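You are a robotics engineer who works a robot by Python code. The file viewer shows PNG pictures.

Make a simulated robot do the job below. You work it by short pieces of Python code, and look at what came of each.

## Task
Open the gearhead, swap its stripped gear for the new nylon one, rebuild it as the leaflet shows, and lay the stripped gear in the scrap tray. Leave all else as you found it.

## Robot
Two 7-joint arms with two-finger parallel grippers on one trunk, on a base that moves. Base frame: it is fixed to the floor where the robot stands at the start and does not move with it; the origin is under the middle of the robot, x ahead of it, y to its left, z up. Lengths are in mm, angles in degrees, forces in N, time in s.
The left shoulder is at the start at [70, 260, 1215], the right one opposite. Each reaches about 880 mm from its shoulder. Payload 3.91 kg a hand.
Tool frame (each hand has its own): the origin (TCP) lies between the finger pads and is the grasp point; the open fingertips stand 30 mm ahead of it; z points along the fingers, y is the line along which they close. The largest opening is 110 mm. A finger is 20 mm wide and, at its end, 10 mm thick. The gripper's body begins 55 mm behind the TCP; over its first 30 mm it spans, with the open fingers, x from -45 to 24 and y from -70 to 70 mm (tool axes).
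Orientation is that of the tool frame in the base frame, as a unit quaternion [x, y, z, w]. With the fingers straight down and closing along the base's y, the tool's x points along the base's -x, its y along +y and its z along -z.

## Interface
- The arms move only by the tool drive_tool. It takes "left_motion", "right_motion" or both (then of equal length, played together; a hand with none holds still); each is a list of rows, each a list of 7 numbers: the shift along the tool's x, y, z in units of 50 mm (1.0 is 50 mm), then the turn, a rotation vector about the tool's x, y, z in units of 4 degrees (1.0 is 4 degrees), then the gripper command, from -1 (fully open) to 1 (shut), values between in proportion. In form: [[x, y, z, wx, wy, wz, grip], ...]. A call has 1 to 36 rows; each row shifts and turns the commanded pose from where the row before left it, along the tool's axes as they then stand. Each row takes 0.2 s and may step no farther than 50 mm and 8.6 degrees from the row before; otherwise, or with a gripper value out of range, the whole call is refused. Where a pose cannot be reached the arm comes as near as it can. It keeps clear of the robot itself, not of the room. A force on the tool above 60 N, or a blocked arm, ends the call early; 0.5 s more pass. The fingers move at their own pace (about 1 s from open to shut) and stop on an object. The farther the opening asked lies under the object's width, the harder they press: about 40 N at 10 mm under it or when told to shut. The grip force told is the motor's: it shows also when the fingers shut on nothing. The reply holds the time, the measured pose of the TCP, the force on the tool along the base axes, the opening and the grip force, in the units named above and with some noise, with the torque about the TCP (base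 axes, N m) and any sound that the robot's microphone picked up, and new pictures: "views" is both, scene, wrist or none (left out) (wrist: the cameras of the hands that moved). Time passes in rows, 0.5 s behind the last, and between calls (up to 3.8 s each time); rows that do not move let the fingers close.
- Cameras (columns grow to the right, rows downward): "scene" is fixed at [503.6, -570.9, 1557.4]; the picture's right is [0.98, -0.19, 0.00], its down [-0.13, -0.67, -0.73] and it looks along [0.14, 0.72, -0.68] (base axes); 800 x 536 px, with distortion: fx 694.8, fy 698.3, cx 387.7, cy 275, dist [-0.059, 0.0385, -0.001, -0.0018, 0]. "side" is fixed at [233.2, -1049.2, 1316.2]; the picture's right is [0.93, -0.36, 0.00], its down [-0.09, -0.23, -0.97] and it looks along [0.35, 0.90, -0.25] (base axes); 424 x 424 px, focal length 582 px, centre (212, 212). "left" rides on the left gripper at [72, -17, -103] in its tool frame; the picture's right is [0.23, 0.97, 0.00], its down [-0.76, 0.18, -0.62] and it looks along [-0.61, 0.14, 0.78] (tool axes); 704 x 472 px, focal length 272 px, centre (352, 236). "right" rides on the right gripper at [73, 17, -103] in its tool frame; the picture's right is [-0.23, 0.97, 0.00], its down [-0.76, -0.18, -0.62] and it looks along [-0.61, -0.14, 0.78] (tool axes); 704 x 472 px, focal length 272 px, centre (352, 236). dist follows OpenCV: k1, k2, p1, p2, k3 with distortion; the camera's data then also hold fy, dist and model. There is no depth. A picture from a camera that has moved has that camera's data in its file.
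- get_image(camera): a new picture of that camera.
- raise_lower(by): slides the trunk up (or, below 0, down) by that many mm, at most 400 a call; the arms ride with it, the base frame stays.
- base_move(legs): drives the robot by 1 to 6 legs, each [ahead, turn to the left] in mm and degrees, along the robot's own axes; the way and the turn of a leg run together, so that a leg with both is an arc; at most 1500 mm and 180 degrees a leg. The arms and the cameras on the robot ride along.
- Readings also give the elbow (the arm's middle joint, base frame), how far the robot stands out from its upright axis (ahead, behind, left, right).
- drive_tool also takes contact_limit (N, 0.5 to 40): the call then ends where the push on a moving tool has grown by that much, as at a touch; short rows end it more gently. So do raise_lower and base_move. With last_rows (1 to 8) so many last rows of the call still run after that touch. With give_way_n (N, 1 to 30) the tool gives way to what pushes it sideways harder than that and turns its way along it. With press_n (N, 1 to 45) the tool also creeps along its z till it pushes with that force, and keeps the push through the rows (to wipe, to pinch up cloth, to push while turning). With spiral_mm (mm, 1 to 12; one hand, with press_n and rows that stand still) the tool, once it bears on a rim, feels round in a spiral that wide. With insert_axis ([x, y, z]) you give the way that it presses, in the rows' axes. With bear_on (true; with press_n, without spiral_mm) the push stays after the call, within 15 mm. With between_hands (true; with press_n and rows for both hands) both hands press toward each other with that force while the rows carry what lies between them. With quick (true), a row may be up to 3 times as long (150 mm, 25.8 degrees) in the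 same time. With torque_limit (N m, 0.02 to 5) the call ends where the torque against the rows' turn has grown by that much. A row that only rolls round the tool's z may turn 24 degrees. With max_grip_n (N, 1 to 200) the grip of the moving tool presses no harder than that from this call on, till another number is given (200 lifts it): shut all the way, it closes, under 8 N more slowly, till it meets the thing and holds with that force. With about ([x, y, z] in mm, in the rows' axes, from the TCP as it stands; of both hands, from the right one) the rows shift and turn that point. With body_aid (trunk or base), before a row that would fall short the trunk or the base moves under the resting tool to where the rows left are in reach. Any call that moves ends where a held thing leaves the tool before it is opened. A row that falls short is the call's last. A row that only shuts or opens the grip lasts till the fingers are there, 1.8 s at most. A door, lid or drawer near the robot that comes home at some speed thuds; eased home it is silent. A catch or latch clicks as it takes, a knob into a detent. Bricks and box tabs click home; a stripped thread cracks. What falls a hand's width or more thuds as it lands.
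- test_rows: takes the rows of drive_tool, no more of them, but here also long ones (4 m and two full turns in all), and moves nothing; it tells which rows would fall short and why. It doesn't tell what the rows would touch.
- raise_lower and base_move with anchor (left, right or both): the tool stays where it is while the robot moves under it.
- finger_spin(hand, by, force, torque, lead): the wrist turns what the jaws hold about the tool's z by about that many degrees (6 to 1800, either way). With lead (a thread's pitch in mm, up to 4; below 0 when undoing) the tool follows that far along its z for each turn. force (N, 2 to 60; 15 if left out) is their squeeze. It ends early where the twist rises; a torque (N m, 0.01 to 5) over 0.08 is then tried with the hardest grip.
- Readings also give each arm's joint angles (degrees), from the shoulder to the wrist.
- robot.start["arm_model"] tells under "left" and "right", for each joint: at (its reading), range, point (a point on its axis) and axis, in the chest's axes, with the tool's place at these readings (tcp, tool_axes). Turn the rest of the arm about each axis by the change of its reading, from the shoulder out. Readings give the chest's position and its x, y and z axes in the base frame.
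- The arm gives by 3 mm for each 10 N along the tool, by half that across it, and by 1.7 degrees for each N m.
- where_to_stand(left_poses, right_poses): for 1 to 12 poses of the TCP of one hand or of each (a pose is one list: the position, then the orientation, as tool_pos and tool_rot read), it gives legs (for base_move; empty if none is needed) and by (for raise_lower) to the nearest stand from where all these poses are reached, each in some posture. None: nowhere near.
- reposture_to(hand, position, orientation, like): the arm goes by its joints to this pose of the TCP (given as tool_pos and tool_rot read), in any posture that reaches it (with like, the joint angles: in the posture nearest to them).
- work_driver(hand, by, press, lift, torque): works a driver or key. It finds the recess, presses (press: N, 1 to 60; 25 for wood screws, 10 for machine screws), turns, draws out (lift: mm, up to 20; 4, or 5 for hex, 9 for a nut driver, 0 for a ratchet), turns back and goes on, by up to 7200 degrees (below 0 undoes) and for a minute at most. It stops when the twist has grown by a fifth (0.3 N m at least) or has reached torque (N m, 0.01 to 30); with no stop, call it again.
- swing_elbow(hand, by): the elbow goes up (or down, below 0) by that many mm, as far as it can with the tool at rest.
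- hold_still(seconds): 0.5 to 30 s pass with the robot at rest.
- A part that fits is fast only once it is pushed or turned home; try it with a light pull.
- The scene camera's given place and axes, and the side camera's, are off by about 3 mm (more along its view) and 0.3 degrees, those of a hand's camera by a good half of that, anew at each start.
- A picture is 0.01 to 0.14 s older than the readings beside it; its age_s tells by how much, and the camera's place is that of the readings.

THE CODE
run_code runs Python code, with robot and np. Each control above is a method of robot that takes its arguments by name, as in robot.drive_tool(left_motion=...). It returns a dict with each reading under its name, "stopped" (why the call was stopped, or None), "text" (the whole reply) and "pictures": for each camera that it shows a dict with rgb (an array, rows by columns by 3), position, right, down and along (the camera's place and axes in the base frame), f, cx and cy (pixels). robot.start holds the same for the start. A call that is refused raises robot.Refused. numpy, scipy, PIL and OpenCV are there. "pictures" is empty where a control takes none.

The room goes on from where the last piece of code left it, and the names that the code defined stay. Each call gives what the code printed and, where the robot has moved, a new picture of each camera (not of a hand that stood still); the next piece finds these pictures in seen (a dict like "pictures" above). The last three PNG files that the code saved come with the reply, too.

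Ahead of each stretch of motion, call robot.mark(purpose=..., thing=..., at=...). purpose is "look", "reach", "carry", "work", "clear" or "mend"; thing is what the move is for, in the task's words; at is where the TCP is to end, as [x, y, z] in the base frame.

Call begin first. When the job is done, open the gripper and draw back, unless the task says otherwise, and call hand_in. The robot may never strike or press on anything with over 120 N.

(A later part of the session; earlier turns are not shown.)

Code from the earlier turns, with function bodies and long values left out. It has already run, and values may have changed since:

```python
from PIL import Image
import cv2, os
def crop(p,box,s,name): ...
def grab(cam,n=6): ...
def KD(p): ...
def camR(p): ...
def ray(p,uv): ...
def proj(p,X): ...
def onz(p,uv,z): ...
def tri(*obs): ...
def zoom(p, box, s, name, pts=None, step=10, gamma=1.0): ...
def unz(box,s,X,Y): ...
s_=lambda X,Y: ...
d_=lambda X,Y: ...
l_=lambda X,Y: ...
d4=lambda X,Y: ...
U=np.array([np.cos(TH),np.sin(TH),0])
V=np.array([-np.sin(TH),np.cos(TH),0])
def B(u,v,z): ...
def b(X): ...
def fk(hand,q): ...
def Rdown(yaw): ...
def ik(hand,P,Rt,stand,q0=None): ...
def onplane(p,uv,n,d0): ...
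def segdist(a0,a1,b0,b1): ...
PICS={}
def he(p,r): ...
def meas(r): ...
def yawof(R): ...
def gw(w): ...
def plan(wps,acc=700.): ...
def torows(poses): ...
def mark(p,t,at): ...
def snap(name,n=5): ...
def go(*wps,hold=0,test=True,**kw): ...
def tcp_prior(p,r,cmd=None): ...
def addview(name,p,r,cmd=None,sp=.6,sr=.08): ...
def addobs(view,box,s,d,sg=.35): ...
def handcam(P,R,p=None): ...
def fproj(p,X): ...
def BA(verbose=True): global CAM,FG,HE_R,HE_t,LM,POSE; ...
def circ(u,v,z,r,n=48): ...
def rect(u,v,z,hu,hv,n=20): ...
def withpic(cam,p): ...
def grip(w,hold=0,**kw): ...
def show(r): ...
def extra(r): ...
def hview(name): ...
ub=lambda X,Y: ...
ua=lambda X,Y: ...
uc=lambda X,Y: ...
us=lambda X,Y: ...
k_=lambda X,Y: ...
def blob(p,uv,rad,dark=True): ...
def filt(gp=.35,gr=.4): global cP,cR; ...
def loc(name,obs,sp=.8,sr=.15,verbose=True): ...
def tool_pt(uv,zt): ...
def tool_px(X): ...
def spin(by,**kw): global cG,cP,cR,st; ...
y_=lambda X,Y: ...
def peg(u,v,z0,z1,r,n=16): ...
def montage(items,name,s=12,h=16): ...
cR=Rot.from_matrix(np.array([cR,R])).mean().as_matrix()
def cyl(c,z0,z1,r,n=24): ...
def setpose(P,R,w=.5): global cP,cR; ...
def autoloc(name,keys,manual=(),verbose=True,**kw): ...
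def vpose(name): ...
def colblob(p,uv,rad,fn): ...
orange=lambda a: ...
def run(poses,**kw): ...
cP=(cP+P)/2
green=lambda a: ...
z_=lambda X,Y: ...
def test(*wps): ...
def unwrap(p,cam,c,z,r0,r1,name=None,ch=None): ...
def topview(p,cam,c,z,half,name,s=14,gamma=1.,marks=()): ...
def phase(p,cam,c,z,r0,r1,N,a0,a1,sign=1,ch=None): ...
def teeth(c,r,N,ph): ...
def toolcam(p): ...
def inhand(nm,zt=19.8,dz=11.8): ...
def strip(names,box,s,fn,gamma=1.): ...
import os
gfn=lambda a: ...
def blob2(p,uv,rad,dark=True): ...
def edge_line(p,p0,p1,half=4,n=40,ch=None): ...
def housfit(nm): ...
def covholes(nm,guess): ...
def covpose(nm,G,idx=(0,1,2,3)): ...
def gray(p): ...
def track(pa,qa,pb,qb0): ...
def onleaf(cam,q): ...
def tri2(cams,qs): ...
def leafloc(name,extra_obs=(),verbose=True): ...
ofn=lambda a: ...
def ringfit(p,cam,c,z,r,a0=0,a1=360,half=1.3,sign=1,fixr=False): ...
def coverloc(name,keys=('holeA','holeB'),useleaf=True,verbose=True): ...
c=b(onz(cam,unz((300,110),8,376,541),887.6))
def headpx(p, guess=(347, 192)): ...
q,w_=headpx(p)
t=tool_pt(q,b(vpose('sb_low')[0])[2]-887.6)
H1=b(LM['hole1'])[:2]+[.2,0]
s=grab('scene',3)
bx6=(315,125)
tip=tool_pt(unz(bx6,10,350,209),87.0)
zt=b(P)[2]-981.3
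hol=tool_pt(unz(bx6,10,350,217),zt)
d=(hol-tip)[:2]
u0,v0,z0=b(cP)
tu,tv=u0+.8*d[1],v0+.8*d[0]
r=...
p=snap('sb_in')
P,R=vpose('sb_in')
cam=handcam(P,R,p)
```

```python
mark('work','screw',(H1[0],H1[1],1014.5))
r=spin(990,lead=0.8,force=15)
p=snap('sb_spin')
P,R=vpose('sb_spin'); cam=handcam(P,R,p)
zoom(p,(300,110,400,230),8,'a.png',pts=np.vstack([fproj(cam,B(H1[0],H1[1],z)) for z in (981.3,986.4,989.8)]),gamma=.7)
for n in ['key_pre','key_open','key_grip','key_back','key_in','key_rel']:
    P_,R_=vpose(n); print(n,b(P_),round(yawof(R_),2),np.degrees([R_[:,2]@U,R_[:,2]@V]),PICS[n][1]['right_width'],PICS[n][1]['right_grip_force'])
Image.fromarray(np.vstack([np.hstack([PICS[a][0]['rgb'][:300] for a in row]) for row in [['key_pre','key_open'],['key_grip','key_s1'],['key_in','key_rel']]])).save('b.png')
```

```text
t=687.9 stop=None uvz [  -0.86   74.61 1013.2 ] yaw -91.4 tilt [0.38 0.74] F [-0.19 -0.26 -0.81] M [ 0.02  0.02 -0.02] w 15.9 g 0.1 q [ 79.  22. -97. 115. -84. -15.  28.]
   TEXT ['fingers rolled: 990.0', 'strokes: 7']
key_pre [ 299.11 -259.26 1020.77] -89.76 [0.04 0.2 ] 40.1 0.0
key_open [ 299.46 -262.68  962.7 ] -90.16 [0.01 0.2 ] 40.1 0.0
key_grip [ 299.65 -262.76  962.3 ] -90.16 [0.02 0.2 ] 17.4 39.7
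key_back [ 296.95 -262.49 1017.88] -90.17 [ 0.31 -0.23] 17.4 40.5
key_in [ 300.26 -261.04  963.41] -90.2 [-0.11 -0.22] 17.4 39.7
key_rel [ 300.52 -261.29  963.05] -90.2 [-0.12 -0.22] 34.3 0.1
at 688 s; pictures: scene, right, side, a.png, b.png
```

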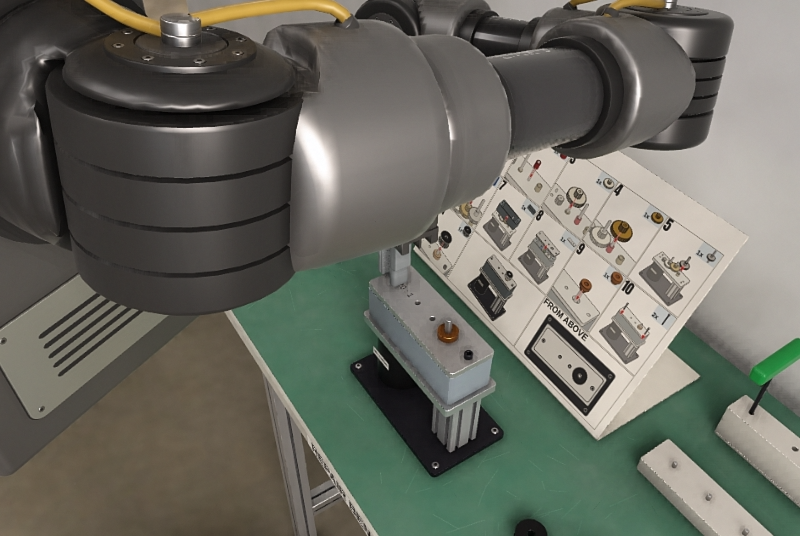

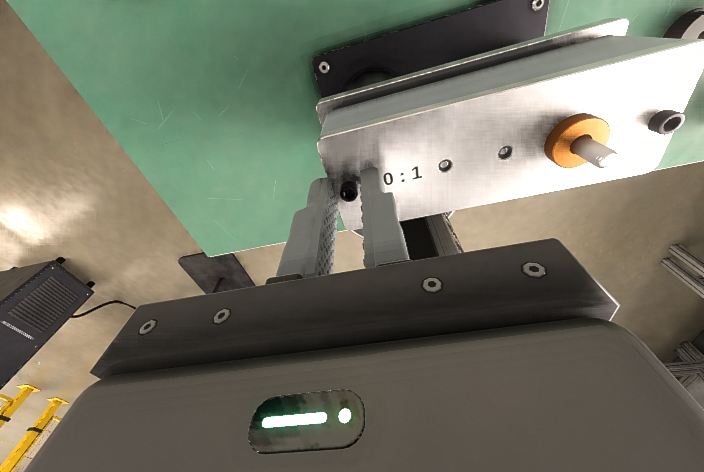

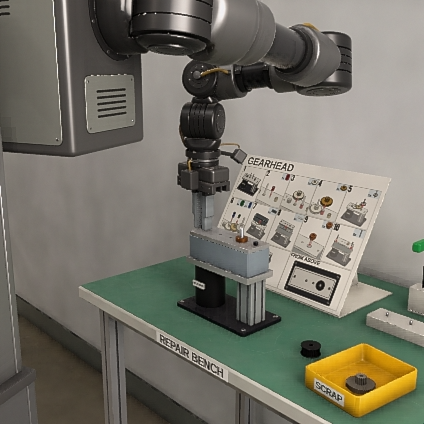

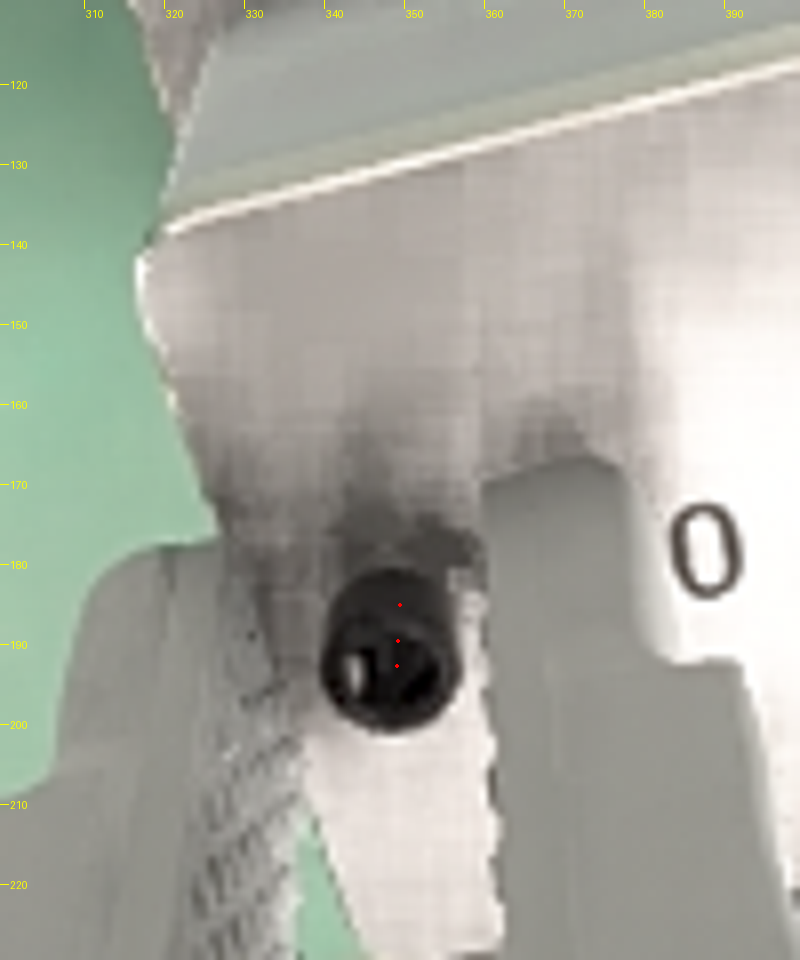

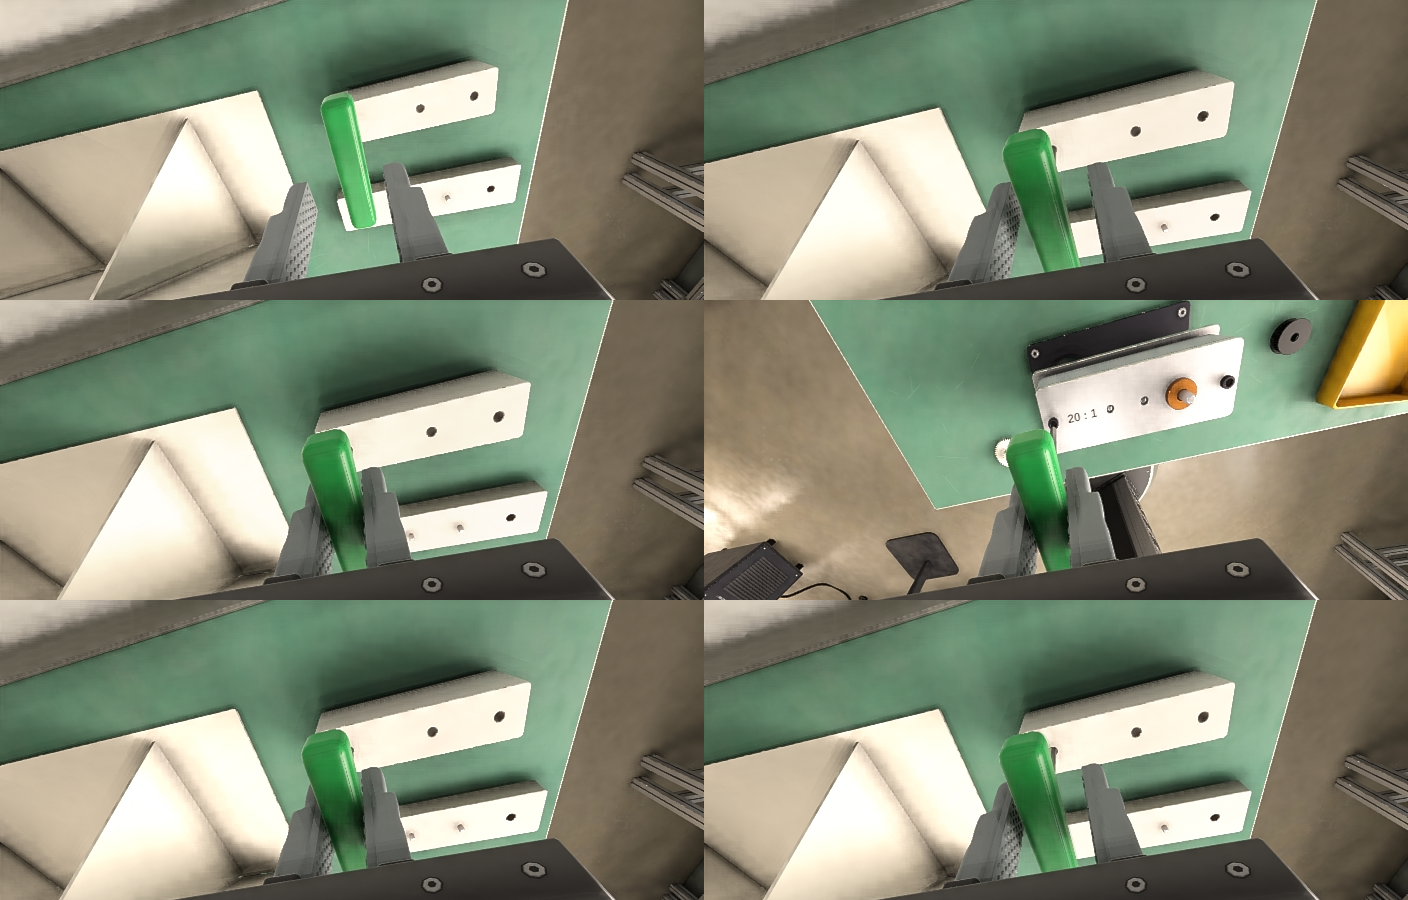

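```python
u0,v0,z0=b(cP)
mark('clear','screw',(u0,v0,1060))
wps=[dict(p=(u0,v0,1030),keep=True,v=80),dict(p=(u0,v0,1075),yaw=-90,r=22,w=40),dict(p=(140,-255,1085),yaw=-90,r=80),dict(p=(299.3,-260,1060),yaw=-90,r=30),dict(p=(299.3,-260,1012),yaw=-90,v=110),dict(p=(299.3,-260,1002),yaw=-90,v=25)]
mark('reach','hex key',(299.3,-260.5,963))
r=go(*wps)
p=snap('key2_pre')
s=grab('scene',6); s0=robot.start['pictures']['scene']
zoom(s,(368,255,418,300),16,'t.png'); A_=np.array(Image.open('t.png')); zoom(s0,(368,255,418,300),16,'t.png'); Image.fromarray(np.hstack([A_,np.array(Image.open('t.png'))])).save('c.png')
strip(['key2_pre','key_pre'],(280,70,440,270),5,'a.png'); os.remove('t.png')
```

```text
t=692.2 stop=None uvz [ 301.76 -259.76 1001.6 ] yaw -89.5 tilt [ 0.07 -0.25] F [-0.5   0.09  0.4 ] M [-0.    0.02 -0.03] w 39.6 g 0.1 q [  90.   47. -124.   55.  -61.   18.  -54.]
   rows 19 meas-cmd [ 2.46  0.24 -0.4 ] rot [-0.25 -0.07  0.49] cmd [ 299.3 -260.  1002. ]
at 692 s; pictures: scene, right, side, c.png, a.png
```

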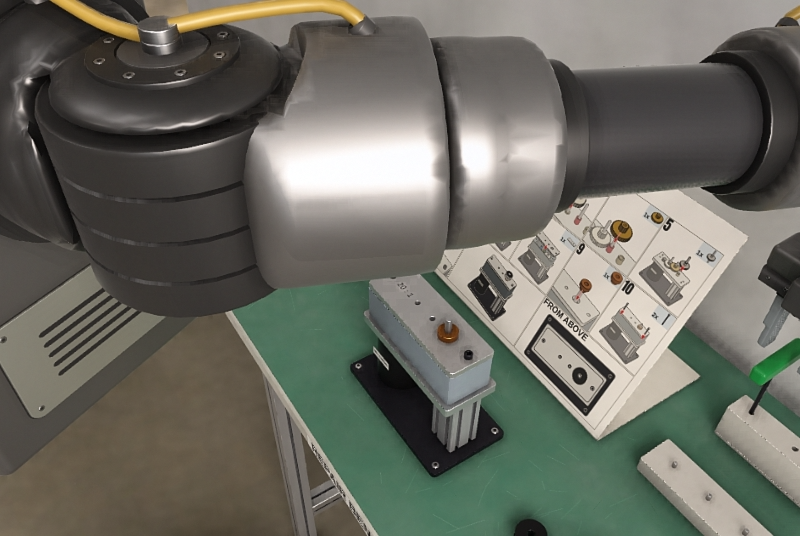

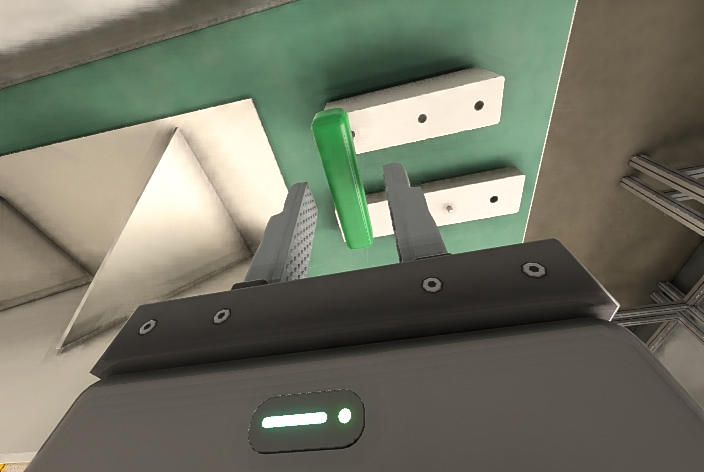

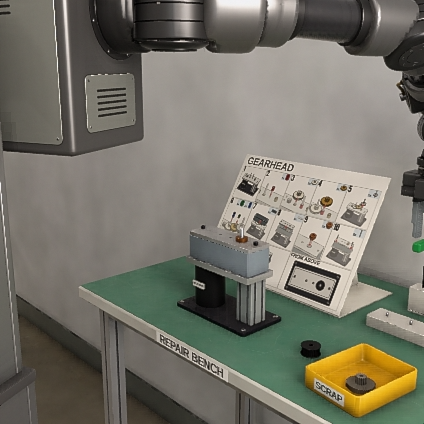

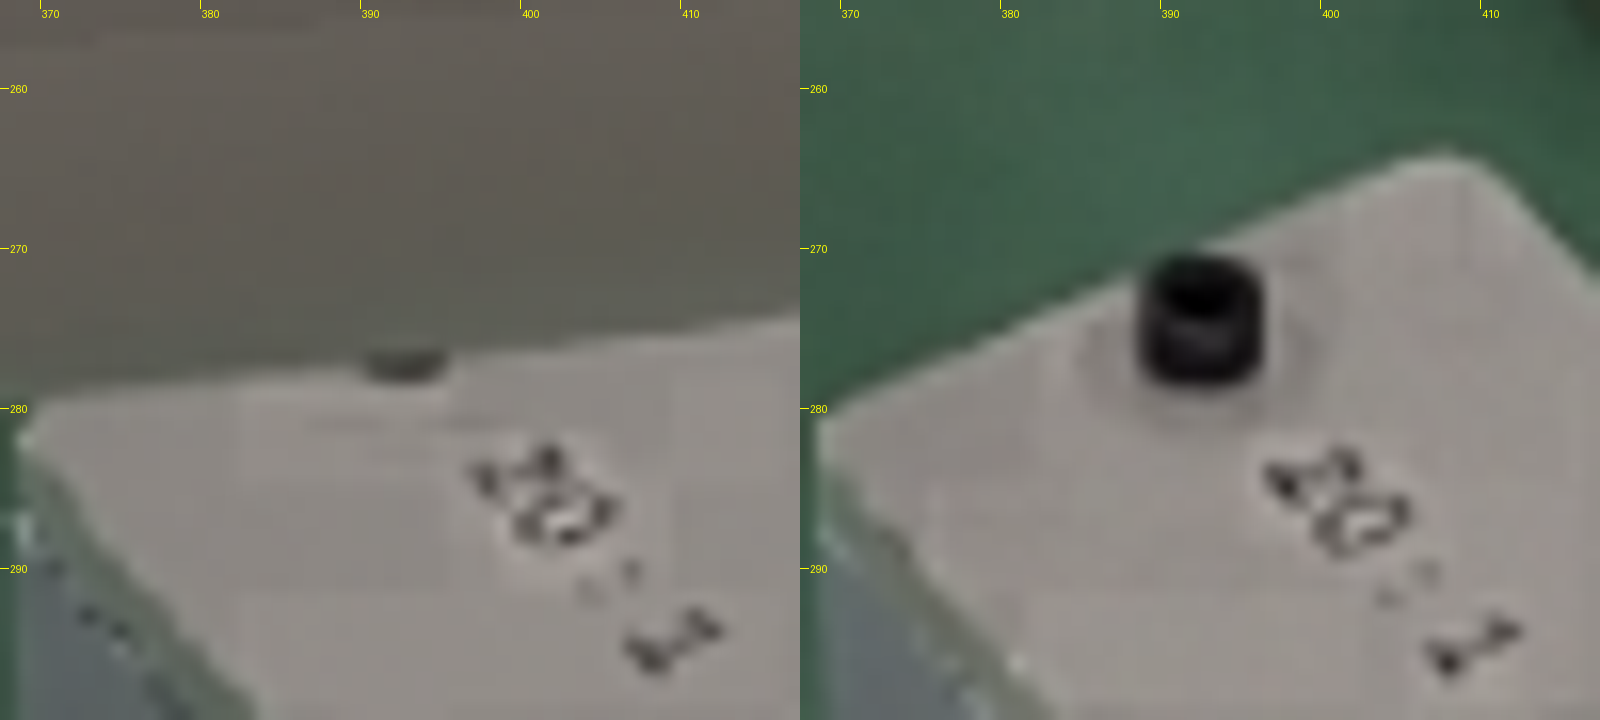

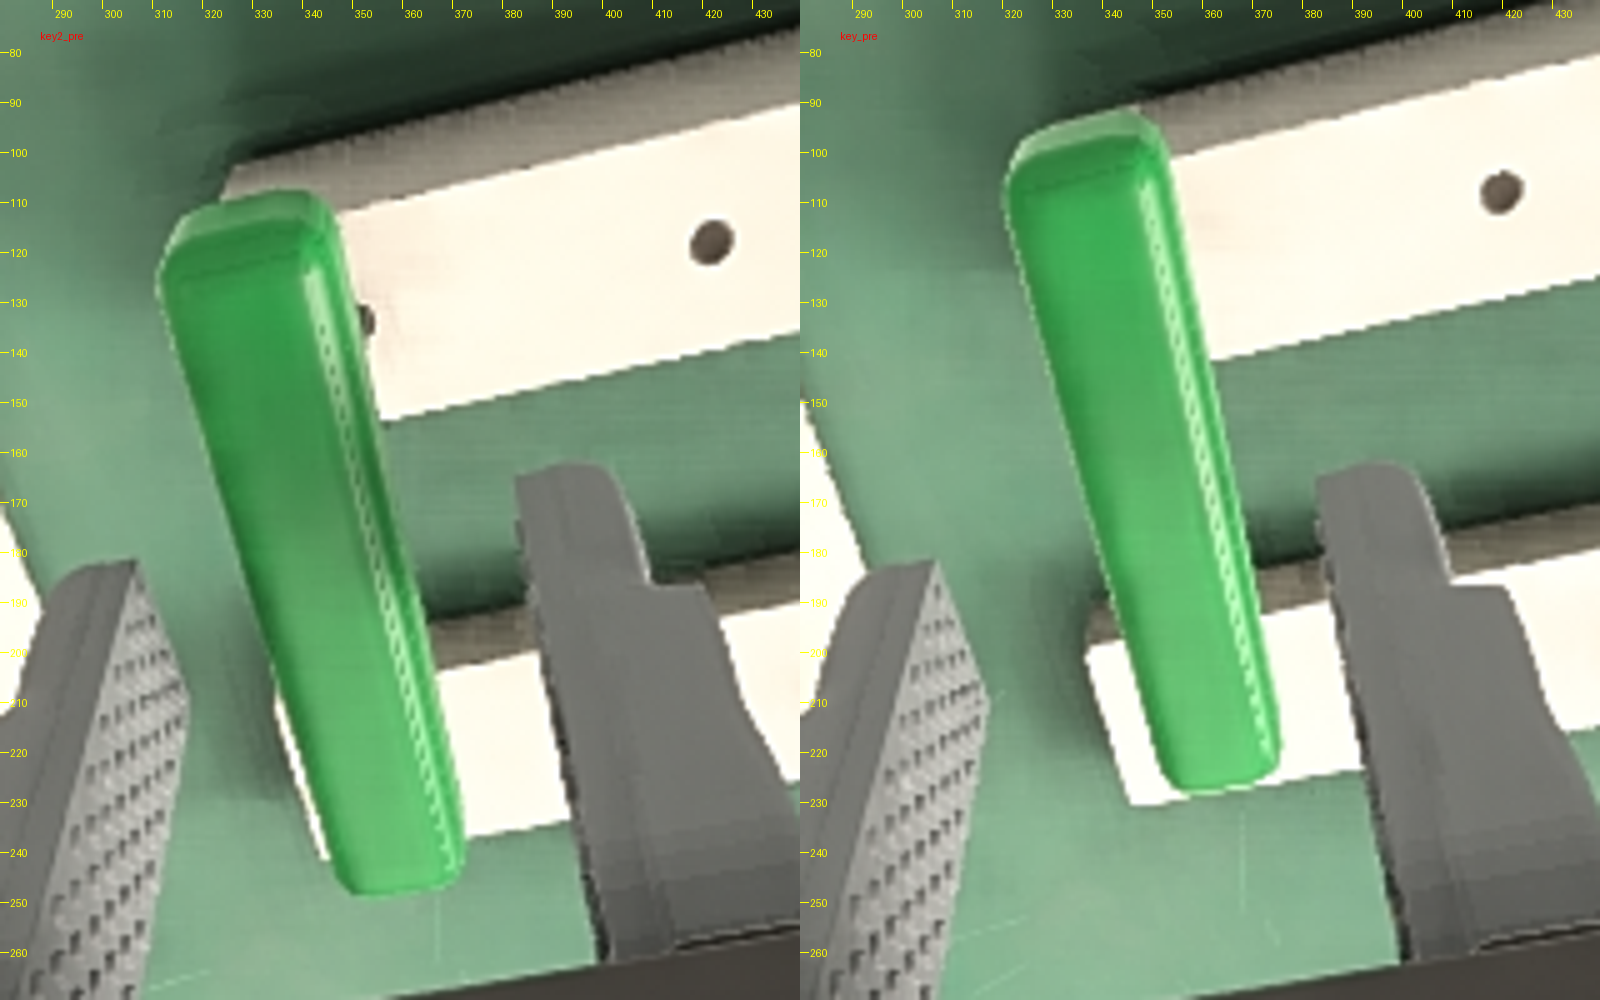

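```python
gfn2=lambda a: np.clip(((a[...,1]-a[...,0])/(a[...,1]+10)-.34)/.1,0,1)
def handle(nm,front,back):
    P,R,cam=autoloc(nm,['sh1','sh2'],[]); p=PICS[nm][0]
    f=b(onz(cam,unz((280,70),5,*front),969)); k=b(onz(cam,unz((280,70),5,*back),970.5))
    print(nm,'front',f,'back',k,'mid',(f+k)/2); return P,R,cam
_=handle('key_pre',(282,142),(418,793))
P,R,cam=handle('key2_pre',(240,226),(400,892))
print(b(LM['khole']))
for n in ['key_open','key_grip','key_in','key_rel']: _=autoloc(n,['sh1','sh2'],[])
strip(['key_grip','key_s1','key_back','key_rel'],(290,110,380,210),4,'a.png'); os.remove('t.png')
```

```text
loc [ 298.87 -259.34 1020.83] yaw -89.77 tilt [0.02 0.19] prior [ 299.11 -259.26 1020.77] res [ 0.1  0.1 -0.   0. ]
key_pre front [ 340.44 -262.2   969.  ] back [ 255.25 -259.65  970.5 ] mid [ 297.84 -260.92  969.75]
loc [ 301.21 -260.23 1001.86] yaw -89.55 tilt [ 0.1  -0.31] prior [ 301.01 -259.88 1001.85] res [ 0.1 -0.3  0.1  0.2]
key2_pre front [ 340.28 -259.41  969.  ] back [ 256.34 -257.75  970.5 ] mid [ 298.31 -258.58  969.75]
[ 299.02 -261.82  871.01]
loc [ 299.5  -262.6   962.77] yaw -90.16 tilt [0.02 0.19] prior [ 299.46 -262.68  962.7 ] res [-0.2 -0.   0.2  0. ]
loc [ 299.72 -262.8   962.43] yaw -90.16 tilt [0.02 0.18] prior [ 299.65 -262.76  962.3 ] res [-0.3  0.   0.3 -0. ]
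loc [ 300.54 -261.12  963.23] yaw -90.19 tilt [-0.1  -0.21] prior [ 300.26 -261.04  963.41] res [ 0.2 -0.1 -0.2 -0.1]
loc [ 300.74 -261.35  962.9 ] yaw -90.19 tilt [-0.1  -0.21] prior [ 300.52 -261.29  963.05] res [ 0.2 -0.  -0.2 -0.1]
at 692 s; pictures: a.png
```

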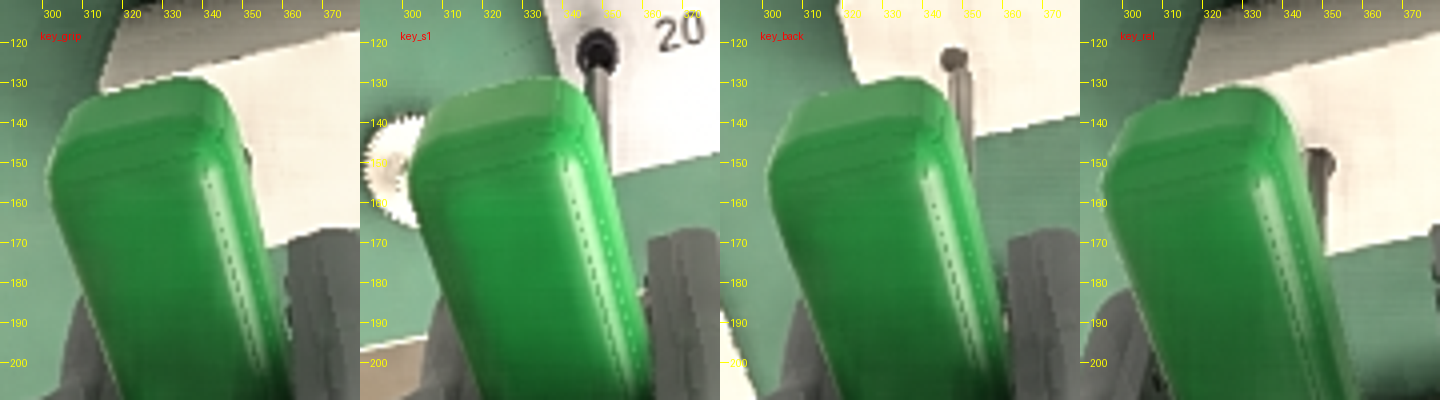

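```python
setpose(cP+.8*(P-cP),R,.6)
r=go(dict(p=(299.6,-261.6,972),yaw=-90,v=70),dict(p=(299.6,-261.6,962.6),yaw=-90,v=25),contact_limit=4)
p=snap('key2_open'); P,R,cam=autoloc('key2_open',['sh1','sh2'],[])
e=b(P)-np.array([299.6,-261.8,962.6]); print(e)
if np.abs(e[:2]).max()>.9:
    r=run([(cP-.7*(e[0]*U+e[1]*V),cR,gw(27))])
r=grip(0,max_grip_n=200)
p=snap('key2_grip'); P,R,cam=autoloc('key2_grip',['sh1','sh2'],[])
strip(['key2_grip','key_grip'],(290,110,390,260),6,'a.png'); os.remove('t.png')
```

```text
t=694.4 stop=None uvz [ 300.26 -260.57  962.3 ] yaw -90.2 tilt [-0.06 -0.34] F [-0.49  0.4   0.1 ] M [-0.04 -0.03  0.01] w 39.6 g 0.0 q [  84.   45. -123.   50.  -57.   19.  -54.]
   rows 5 meas-cmd [ 0.66  1.03 -0.3 ] rot [-0.34  0.06 -0.21] cmd [ 299.6 -261.6  962.6]
loc [ 299.85 -260.48  962.47] yaw -90.18 tilt [-0.04 -0.31] prior [ 299.68 -260.45  962.63] res [ 0.2 -0.1 -0.2  0. ]
[ 0.25  1.32 -0.13]
t=695.0 stop=None uvz [ 299.15 -260.67  963.1 ] yaw -90.2 tilt [-0.06 -0.34] F [ 0.43 -0.27 -0.5 ] M [ 0.02 -0.01 -0.01] w 26.5 g 0.1 q [  84.   46. -123.   50.  -57.   19.  -54.]
   rows 1 meas-cmd [-0.28  1.85  0.5 ] rot [-0.34  0.06 -0.21] cmd [ 299.43 -262.52  962.6 ]
t=695.5 stop=None uvz [ 298.85 -260.34  963.2 ] yaw -90.2 tilt [-0.06 -0.34] F [ 0.38 -0.06  0.83] M [ 0.07  0.04 -0.01] w 17.3 g 39.5 q [  84.   46. -123.   51.  -57.   19.  -54.]
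   rows 1 meas-cmd [-0.58  2.19  0.6 ] rot [-0.34  0.06 -0.21] cmd [ 299.43 -262.52  962.6 ]
loc [ 299.22 -260.95  963.66] yaw -90.13 tilt [-0.06 -0.38] prior [ 298.76 -260.16  963.56] res [ 0.2 -0.1  0.2 -0.2]
at 696 s; pictures: scene, right, side, a.png
```

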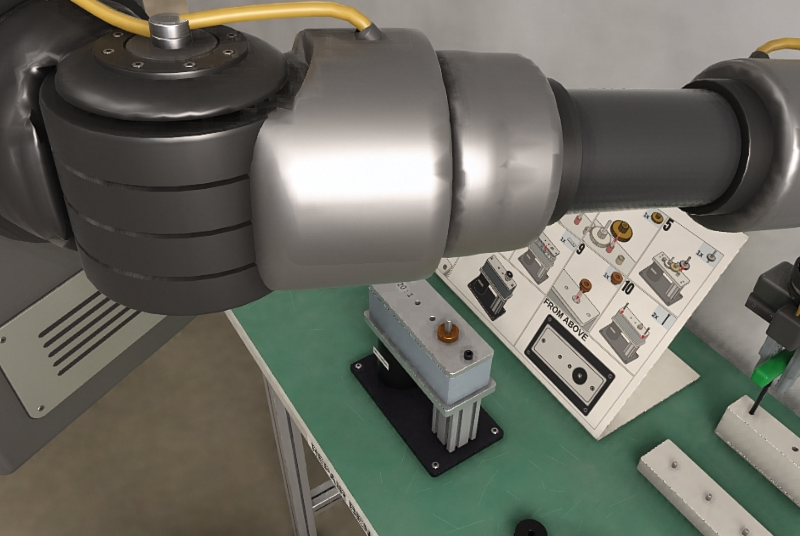

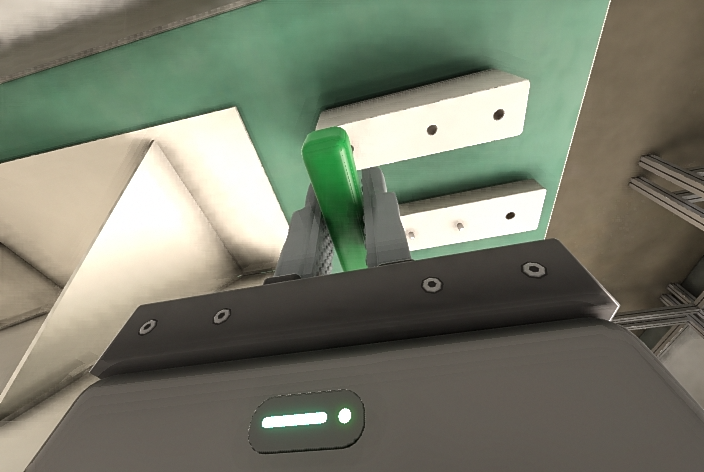

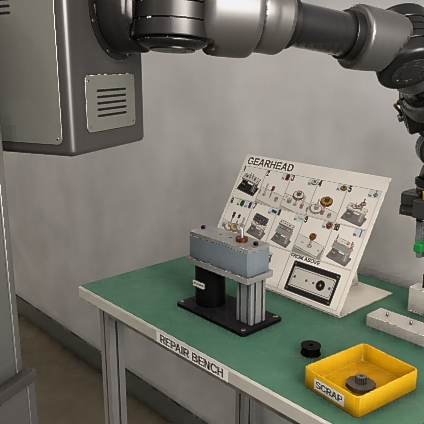

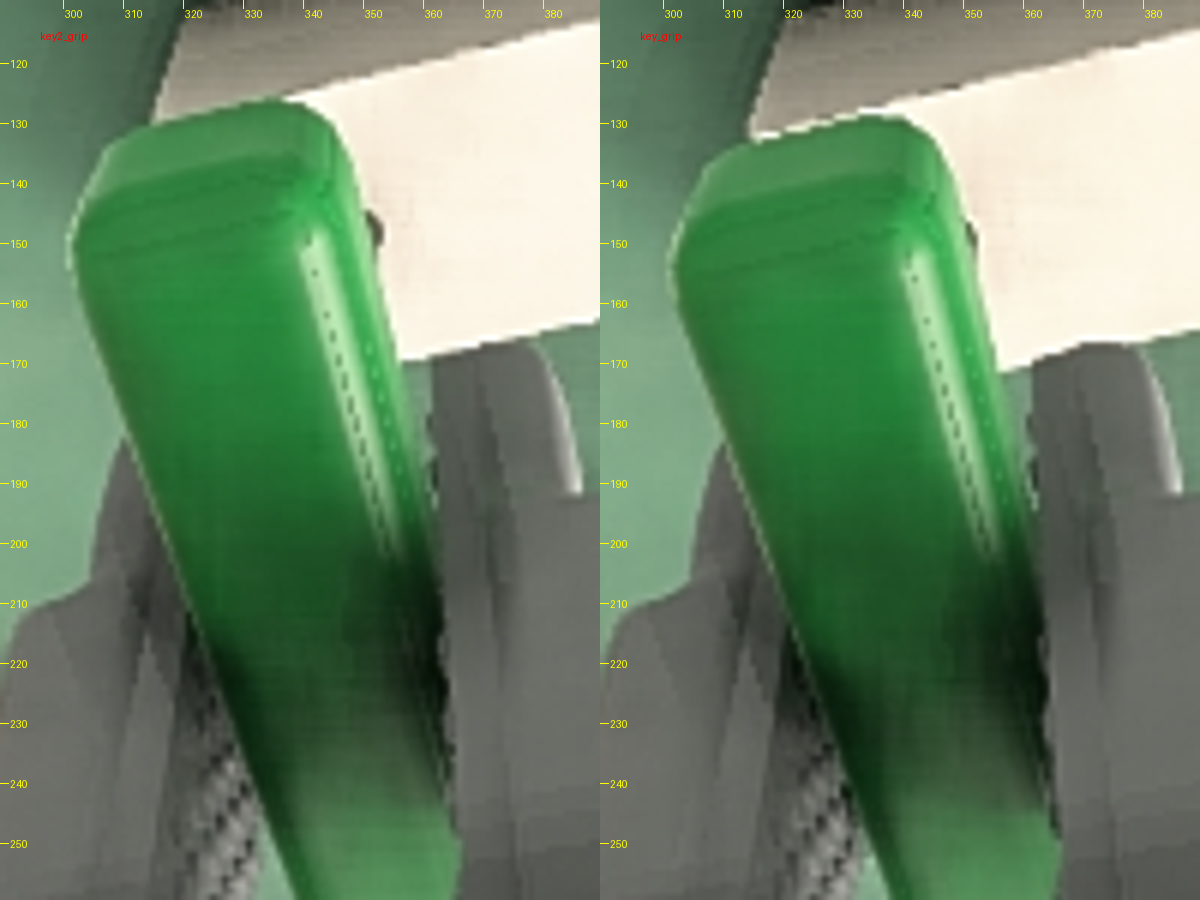

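```python
KEY2=b(P).copy(); setpose(cP+.6*(P-cP),R,.3); u0,v0,z0=b(cP)
S2=np.array([-.8,-75.6])
mark('carry','hex key',(S2[0],S2[1],1133))
r=go(dict(p=(u0,v0,z0+52),keep=True,v=60),dict(p=(u0,v0,1060),keep=True,r=25),dict(p=(130,-235,1150),yaw=-90,r=70),dict(p=(S2[0],S2[1],1165),yaw=-90,r=16),dict(p=(S2[0],S2[1],1143),yaw=-90,v=70),dict(p=(S2[0],S2[1],1133.5),yaw=-90,v=20),hold=1)
p=snap('key2_s2')
strip(['key2_s2','key_s2'],(325,100,375,160),14,'a.png'); os.remove('t.png')
s=grab('side',4); zoom(s,(232,205,282,255),16,'b.png')
s=grab('scene',4); zoom(s,(443,315,498,370),15,'c.png')
```

```text
t=699.9 stop=None uvz [   0.43  -76.8  1134.9 ] yaw -90.1 tilt [-0.38 -0.16] F [ 0.54  0.   -0.5 ] M [-0.02  0.02  0.  ] w 17.3 g 39.9 q [ 112.   43. -117.  142.  -71.    1.   30.]
   rows 21 meas-cmd [ 1.23 -1.2   1.4 ] rot [-0.16  0.38 -0.1 ] cmd [  -0.8  -75.6 1133.5]
at 700 s; pictures: scene, right, side, a.png, b.png, c.png
```

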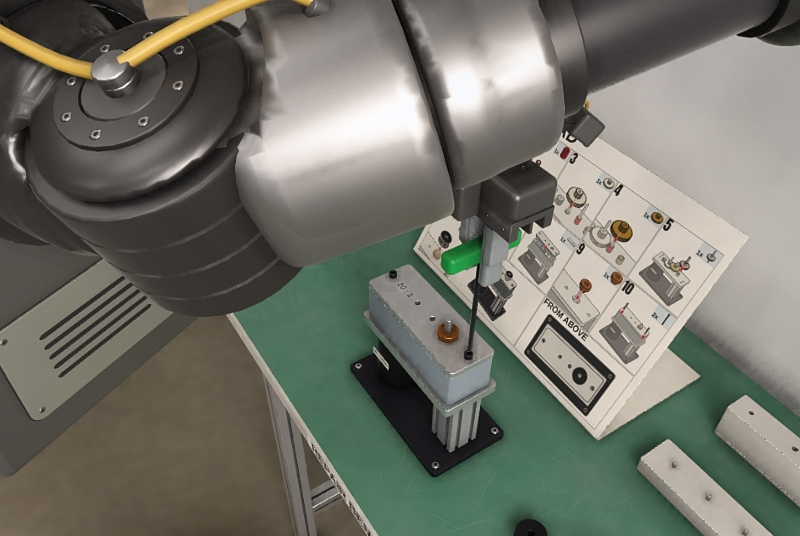

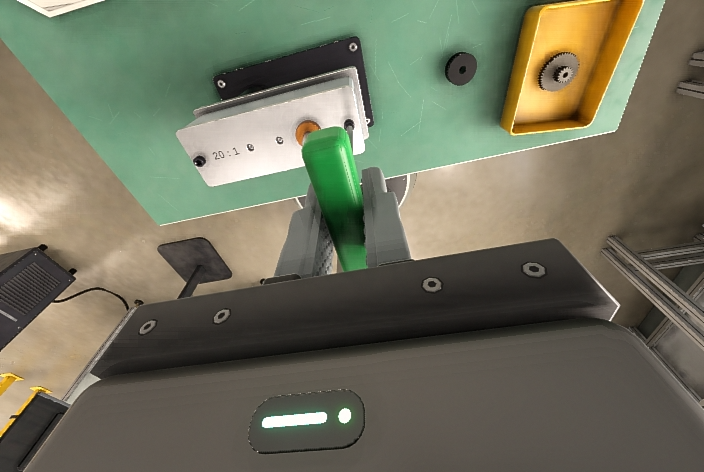

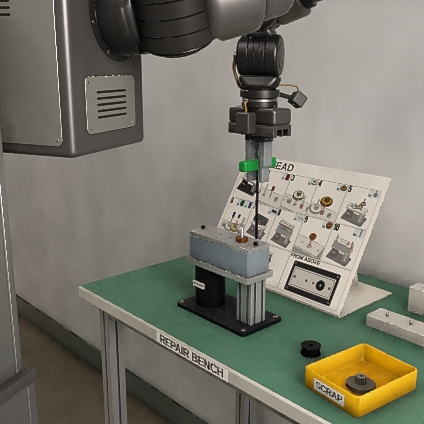

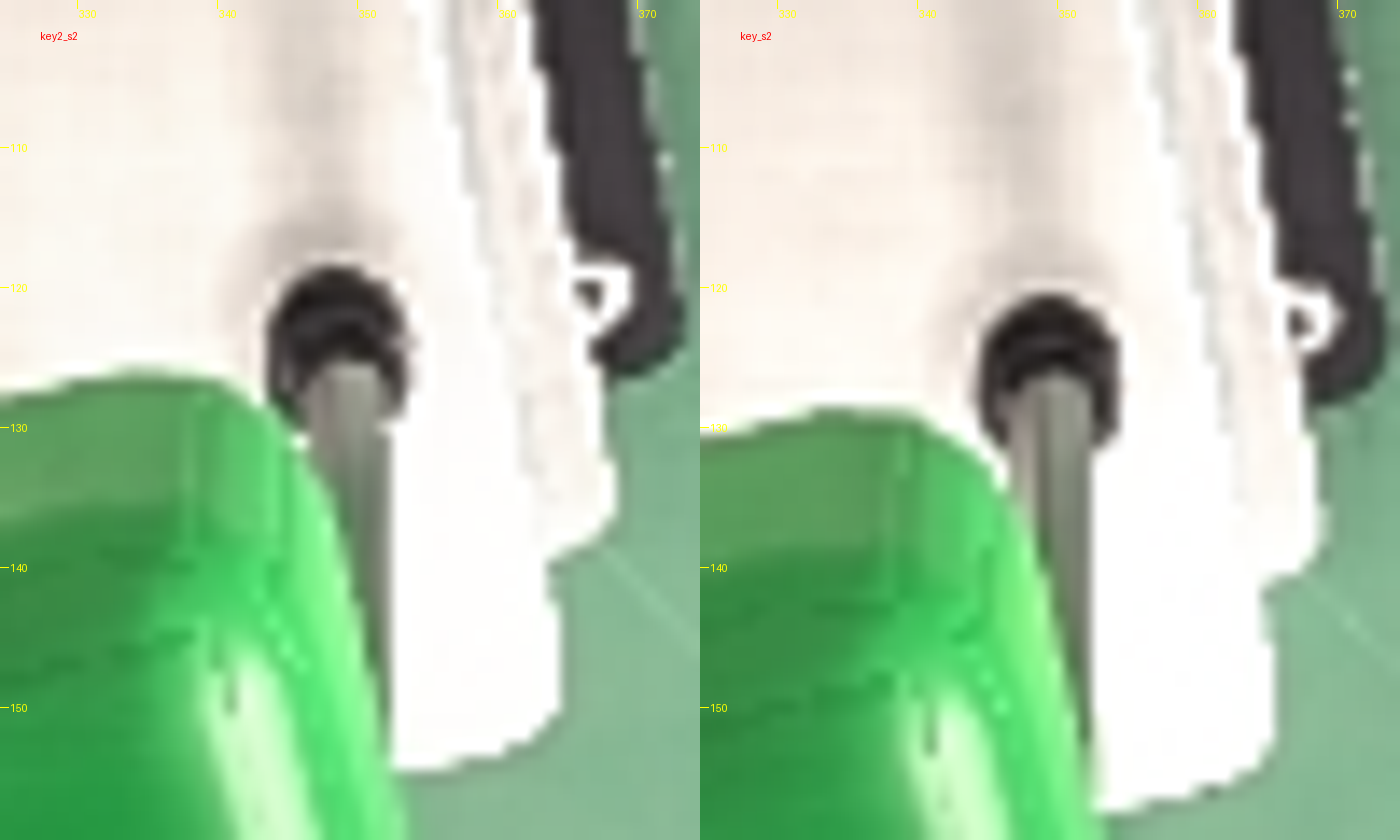

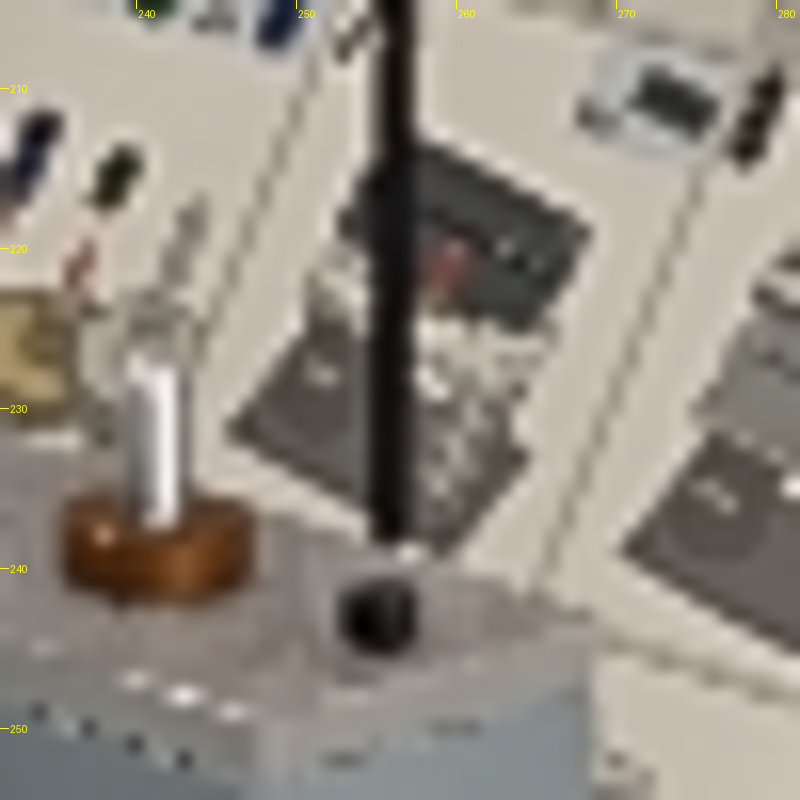

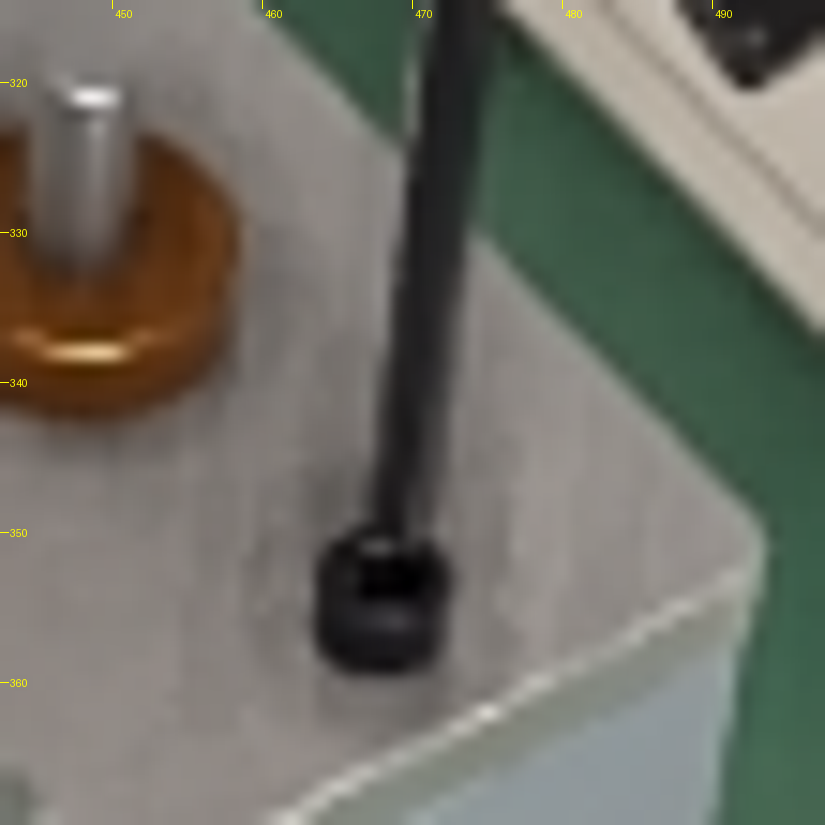

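```python
mark('work','screw',(S2[0],S2[1],1124))
r=robot.work_driver(hand='right',by=1200,press=10,lift=5); st=r; cP,cR=meas(r); show(r); extra(r)
p=snap('key2_s2b')
s=grab('side',4); zoom(s,(232,205,282,255),16,'b.png')
s=grab('scene',6); s0=robot.start['pictures']['scene']
zoom(s,(445,335,495,380),16,'t.png'); A_=np.array(Image.open('t.png')); zoom(s0,(445,335,495,380),16,'t.png'); Image.fromarray(np.hstack([A_,np.array(Image.open('t.png'))])).save('c.png'); os.remove('t.png')
```

```text
t=753.1 stop=the twist has grown uvz [  -1.05  -74.83 1124.2 ] yaw -31.1 tilt [0.43 0.15] F [0.57 0.1  1.2 ] M [ 0.    0.   -0.01] w 17.3 g 39.9 q [ 109.   43. -115.  142.  -72.   -1.  -28.]
   TEXT ['turned: 206.0']
at 753 s; pictures: scene, right, side, b.png, c.png
```

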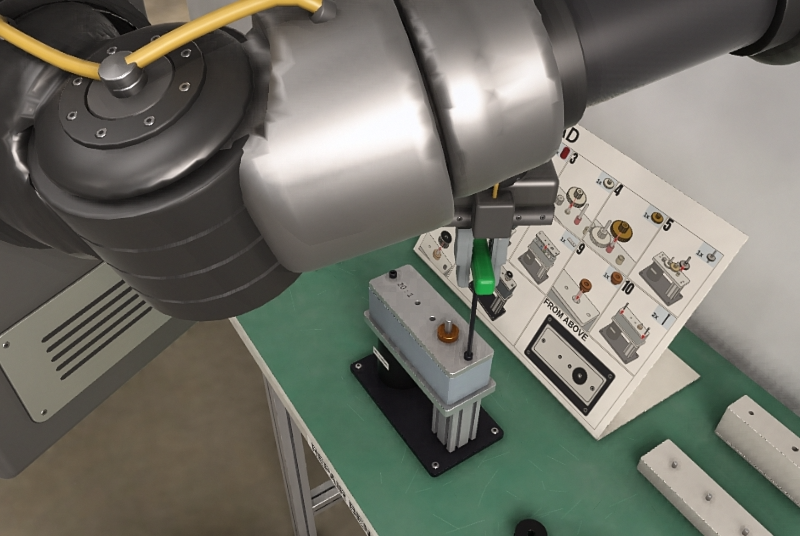

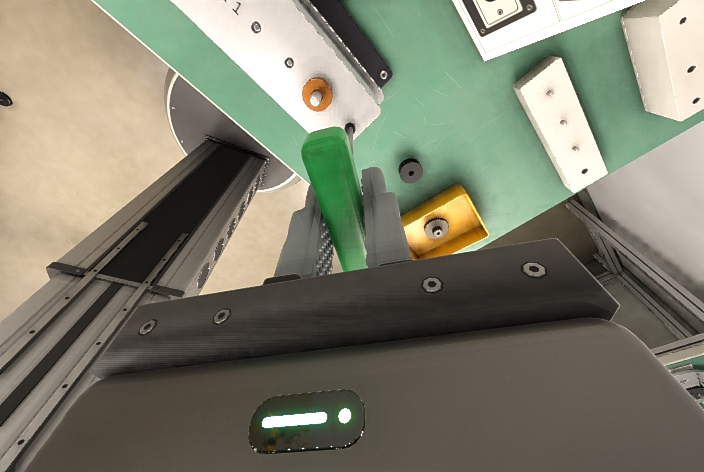

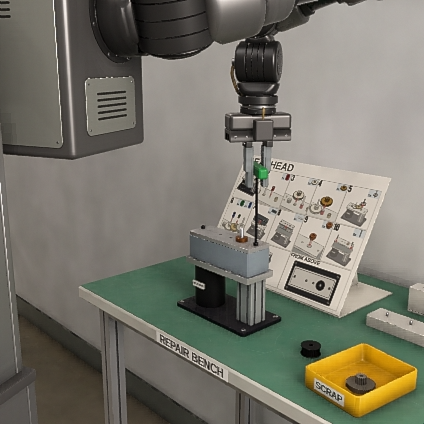

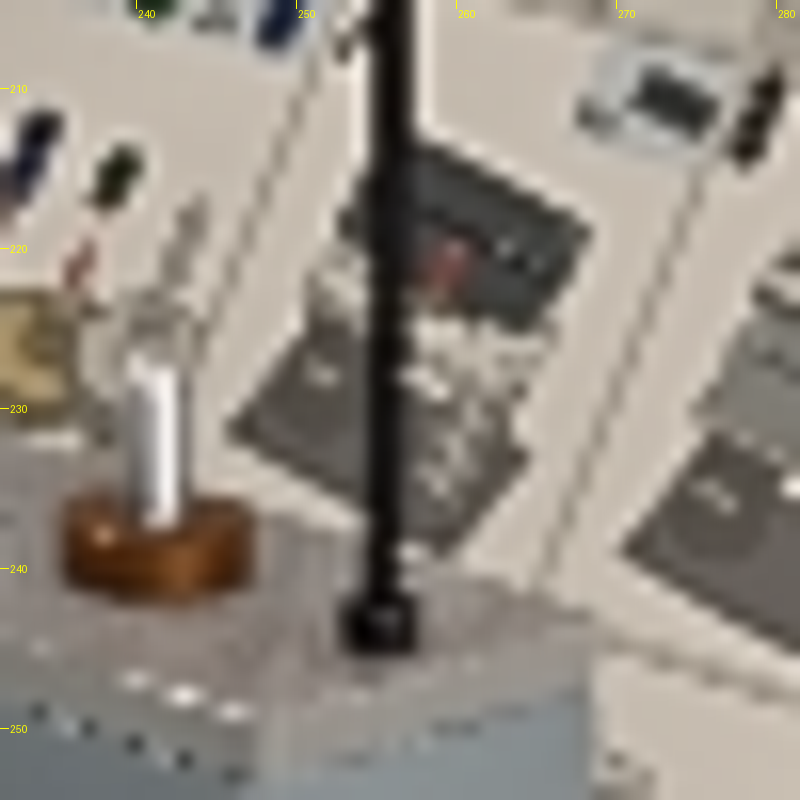

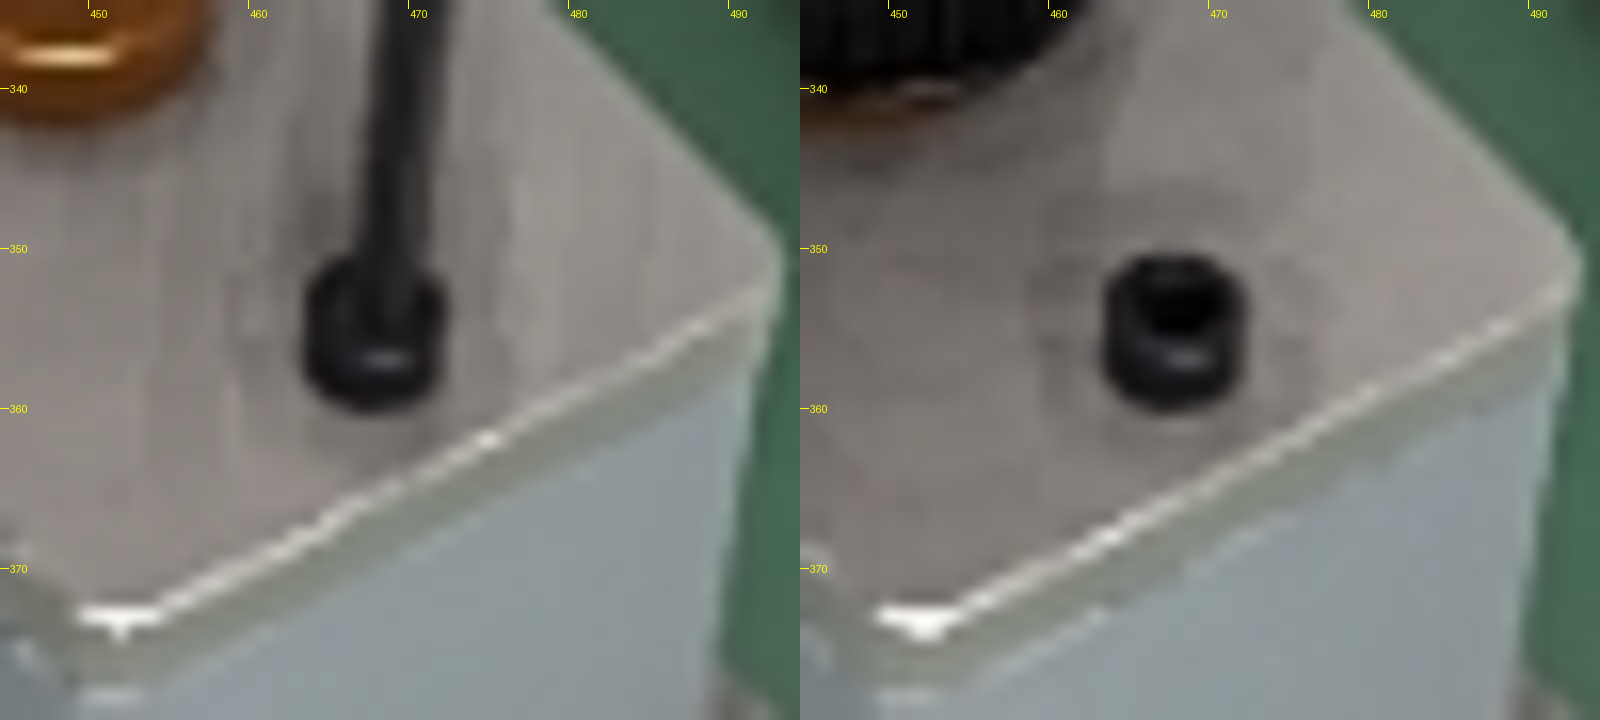

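```python
def nip(limit=.5,n=20,step=1.2):
    global cP,cR,st
    y0=yawof(meas(st)[1])
    r=robot.drive_tool(right_motion=[[0,0,0,0,0,step/4,1]]*n,torque_limit=limit); st=r; cP,cR=meas(r); show(r); extra(r)
    print('turned by',round(y0-yawof(cR),1)); return r
r=nip()
p=snap('key2_s2c',2)
```

```text
t=757.9 stop=stopped in row 18 (right hand): the torque grew by the amount asked; the commanded pose is now the measured one uvz [   0.66  -74.85 1125.  ] yaw -50.4 tilt [ 0.13 -0.09] F [ 0.62 -0.89 -0.5 ] M [0.02 0.07 0.14] w 17.3 g 40.0 q [ 110.   42. -116.  142.  -71.   -0.  -10.]
   TEXT ['stopped in row 18 (right hand): the torque grew by the amount asked; the commanded pose is now the measured one']
turned by 19.3
at 758 s; pictures: scene, right, side
```

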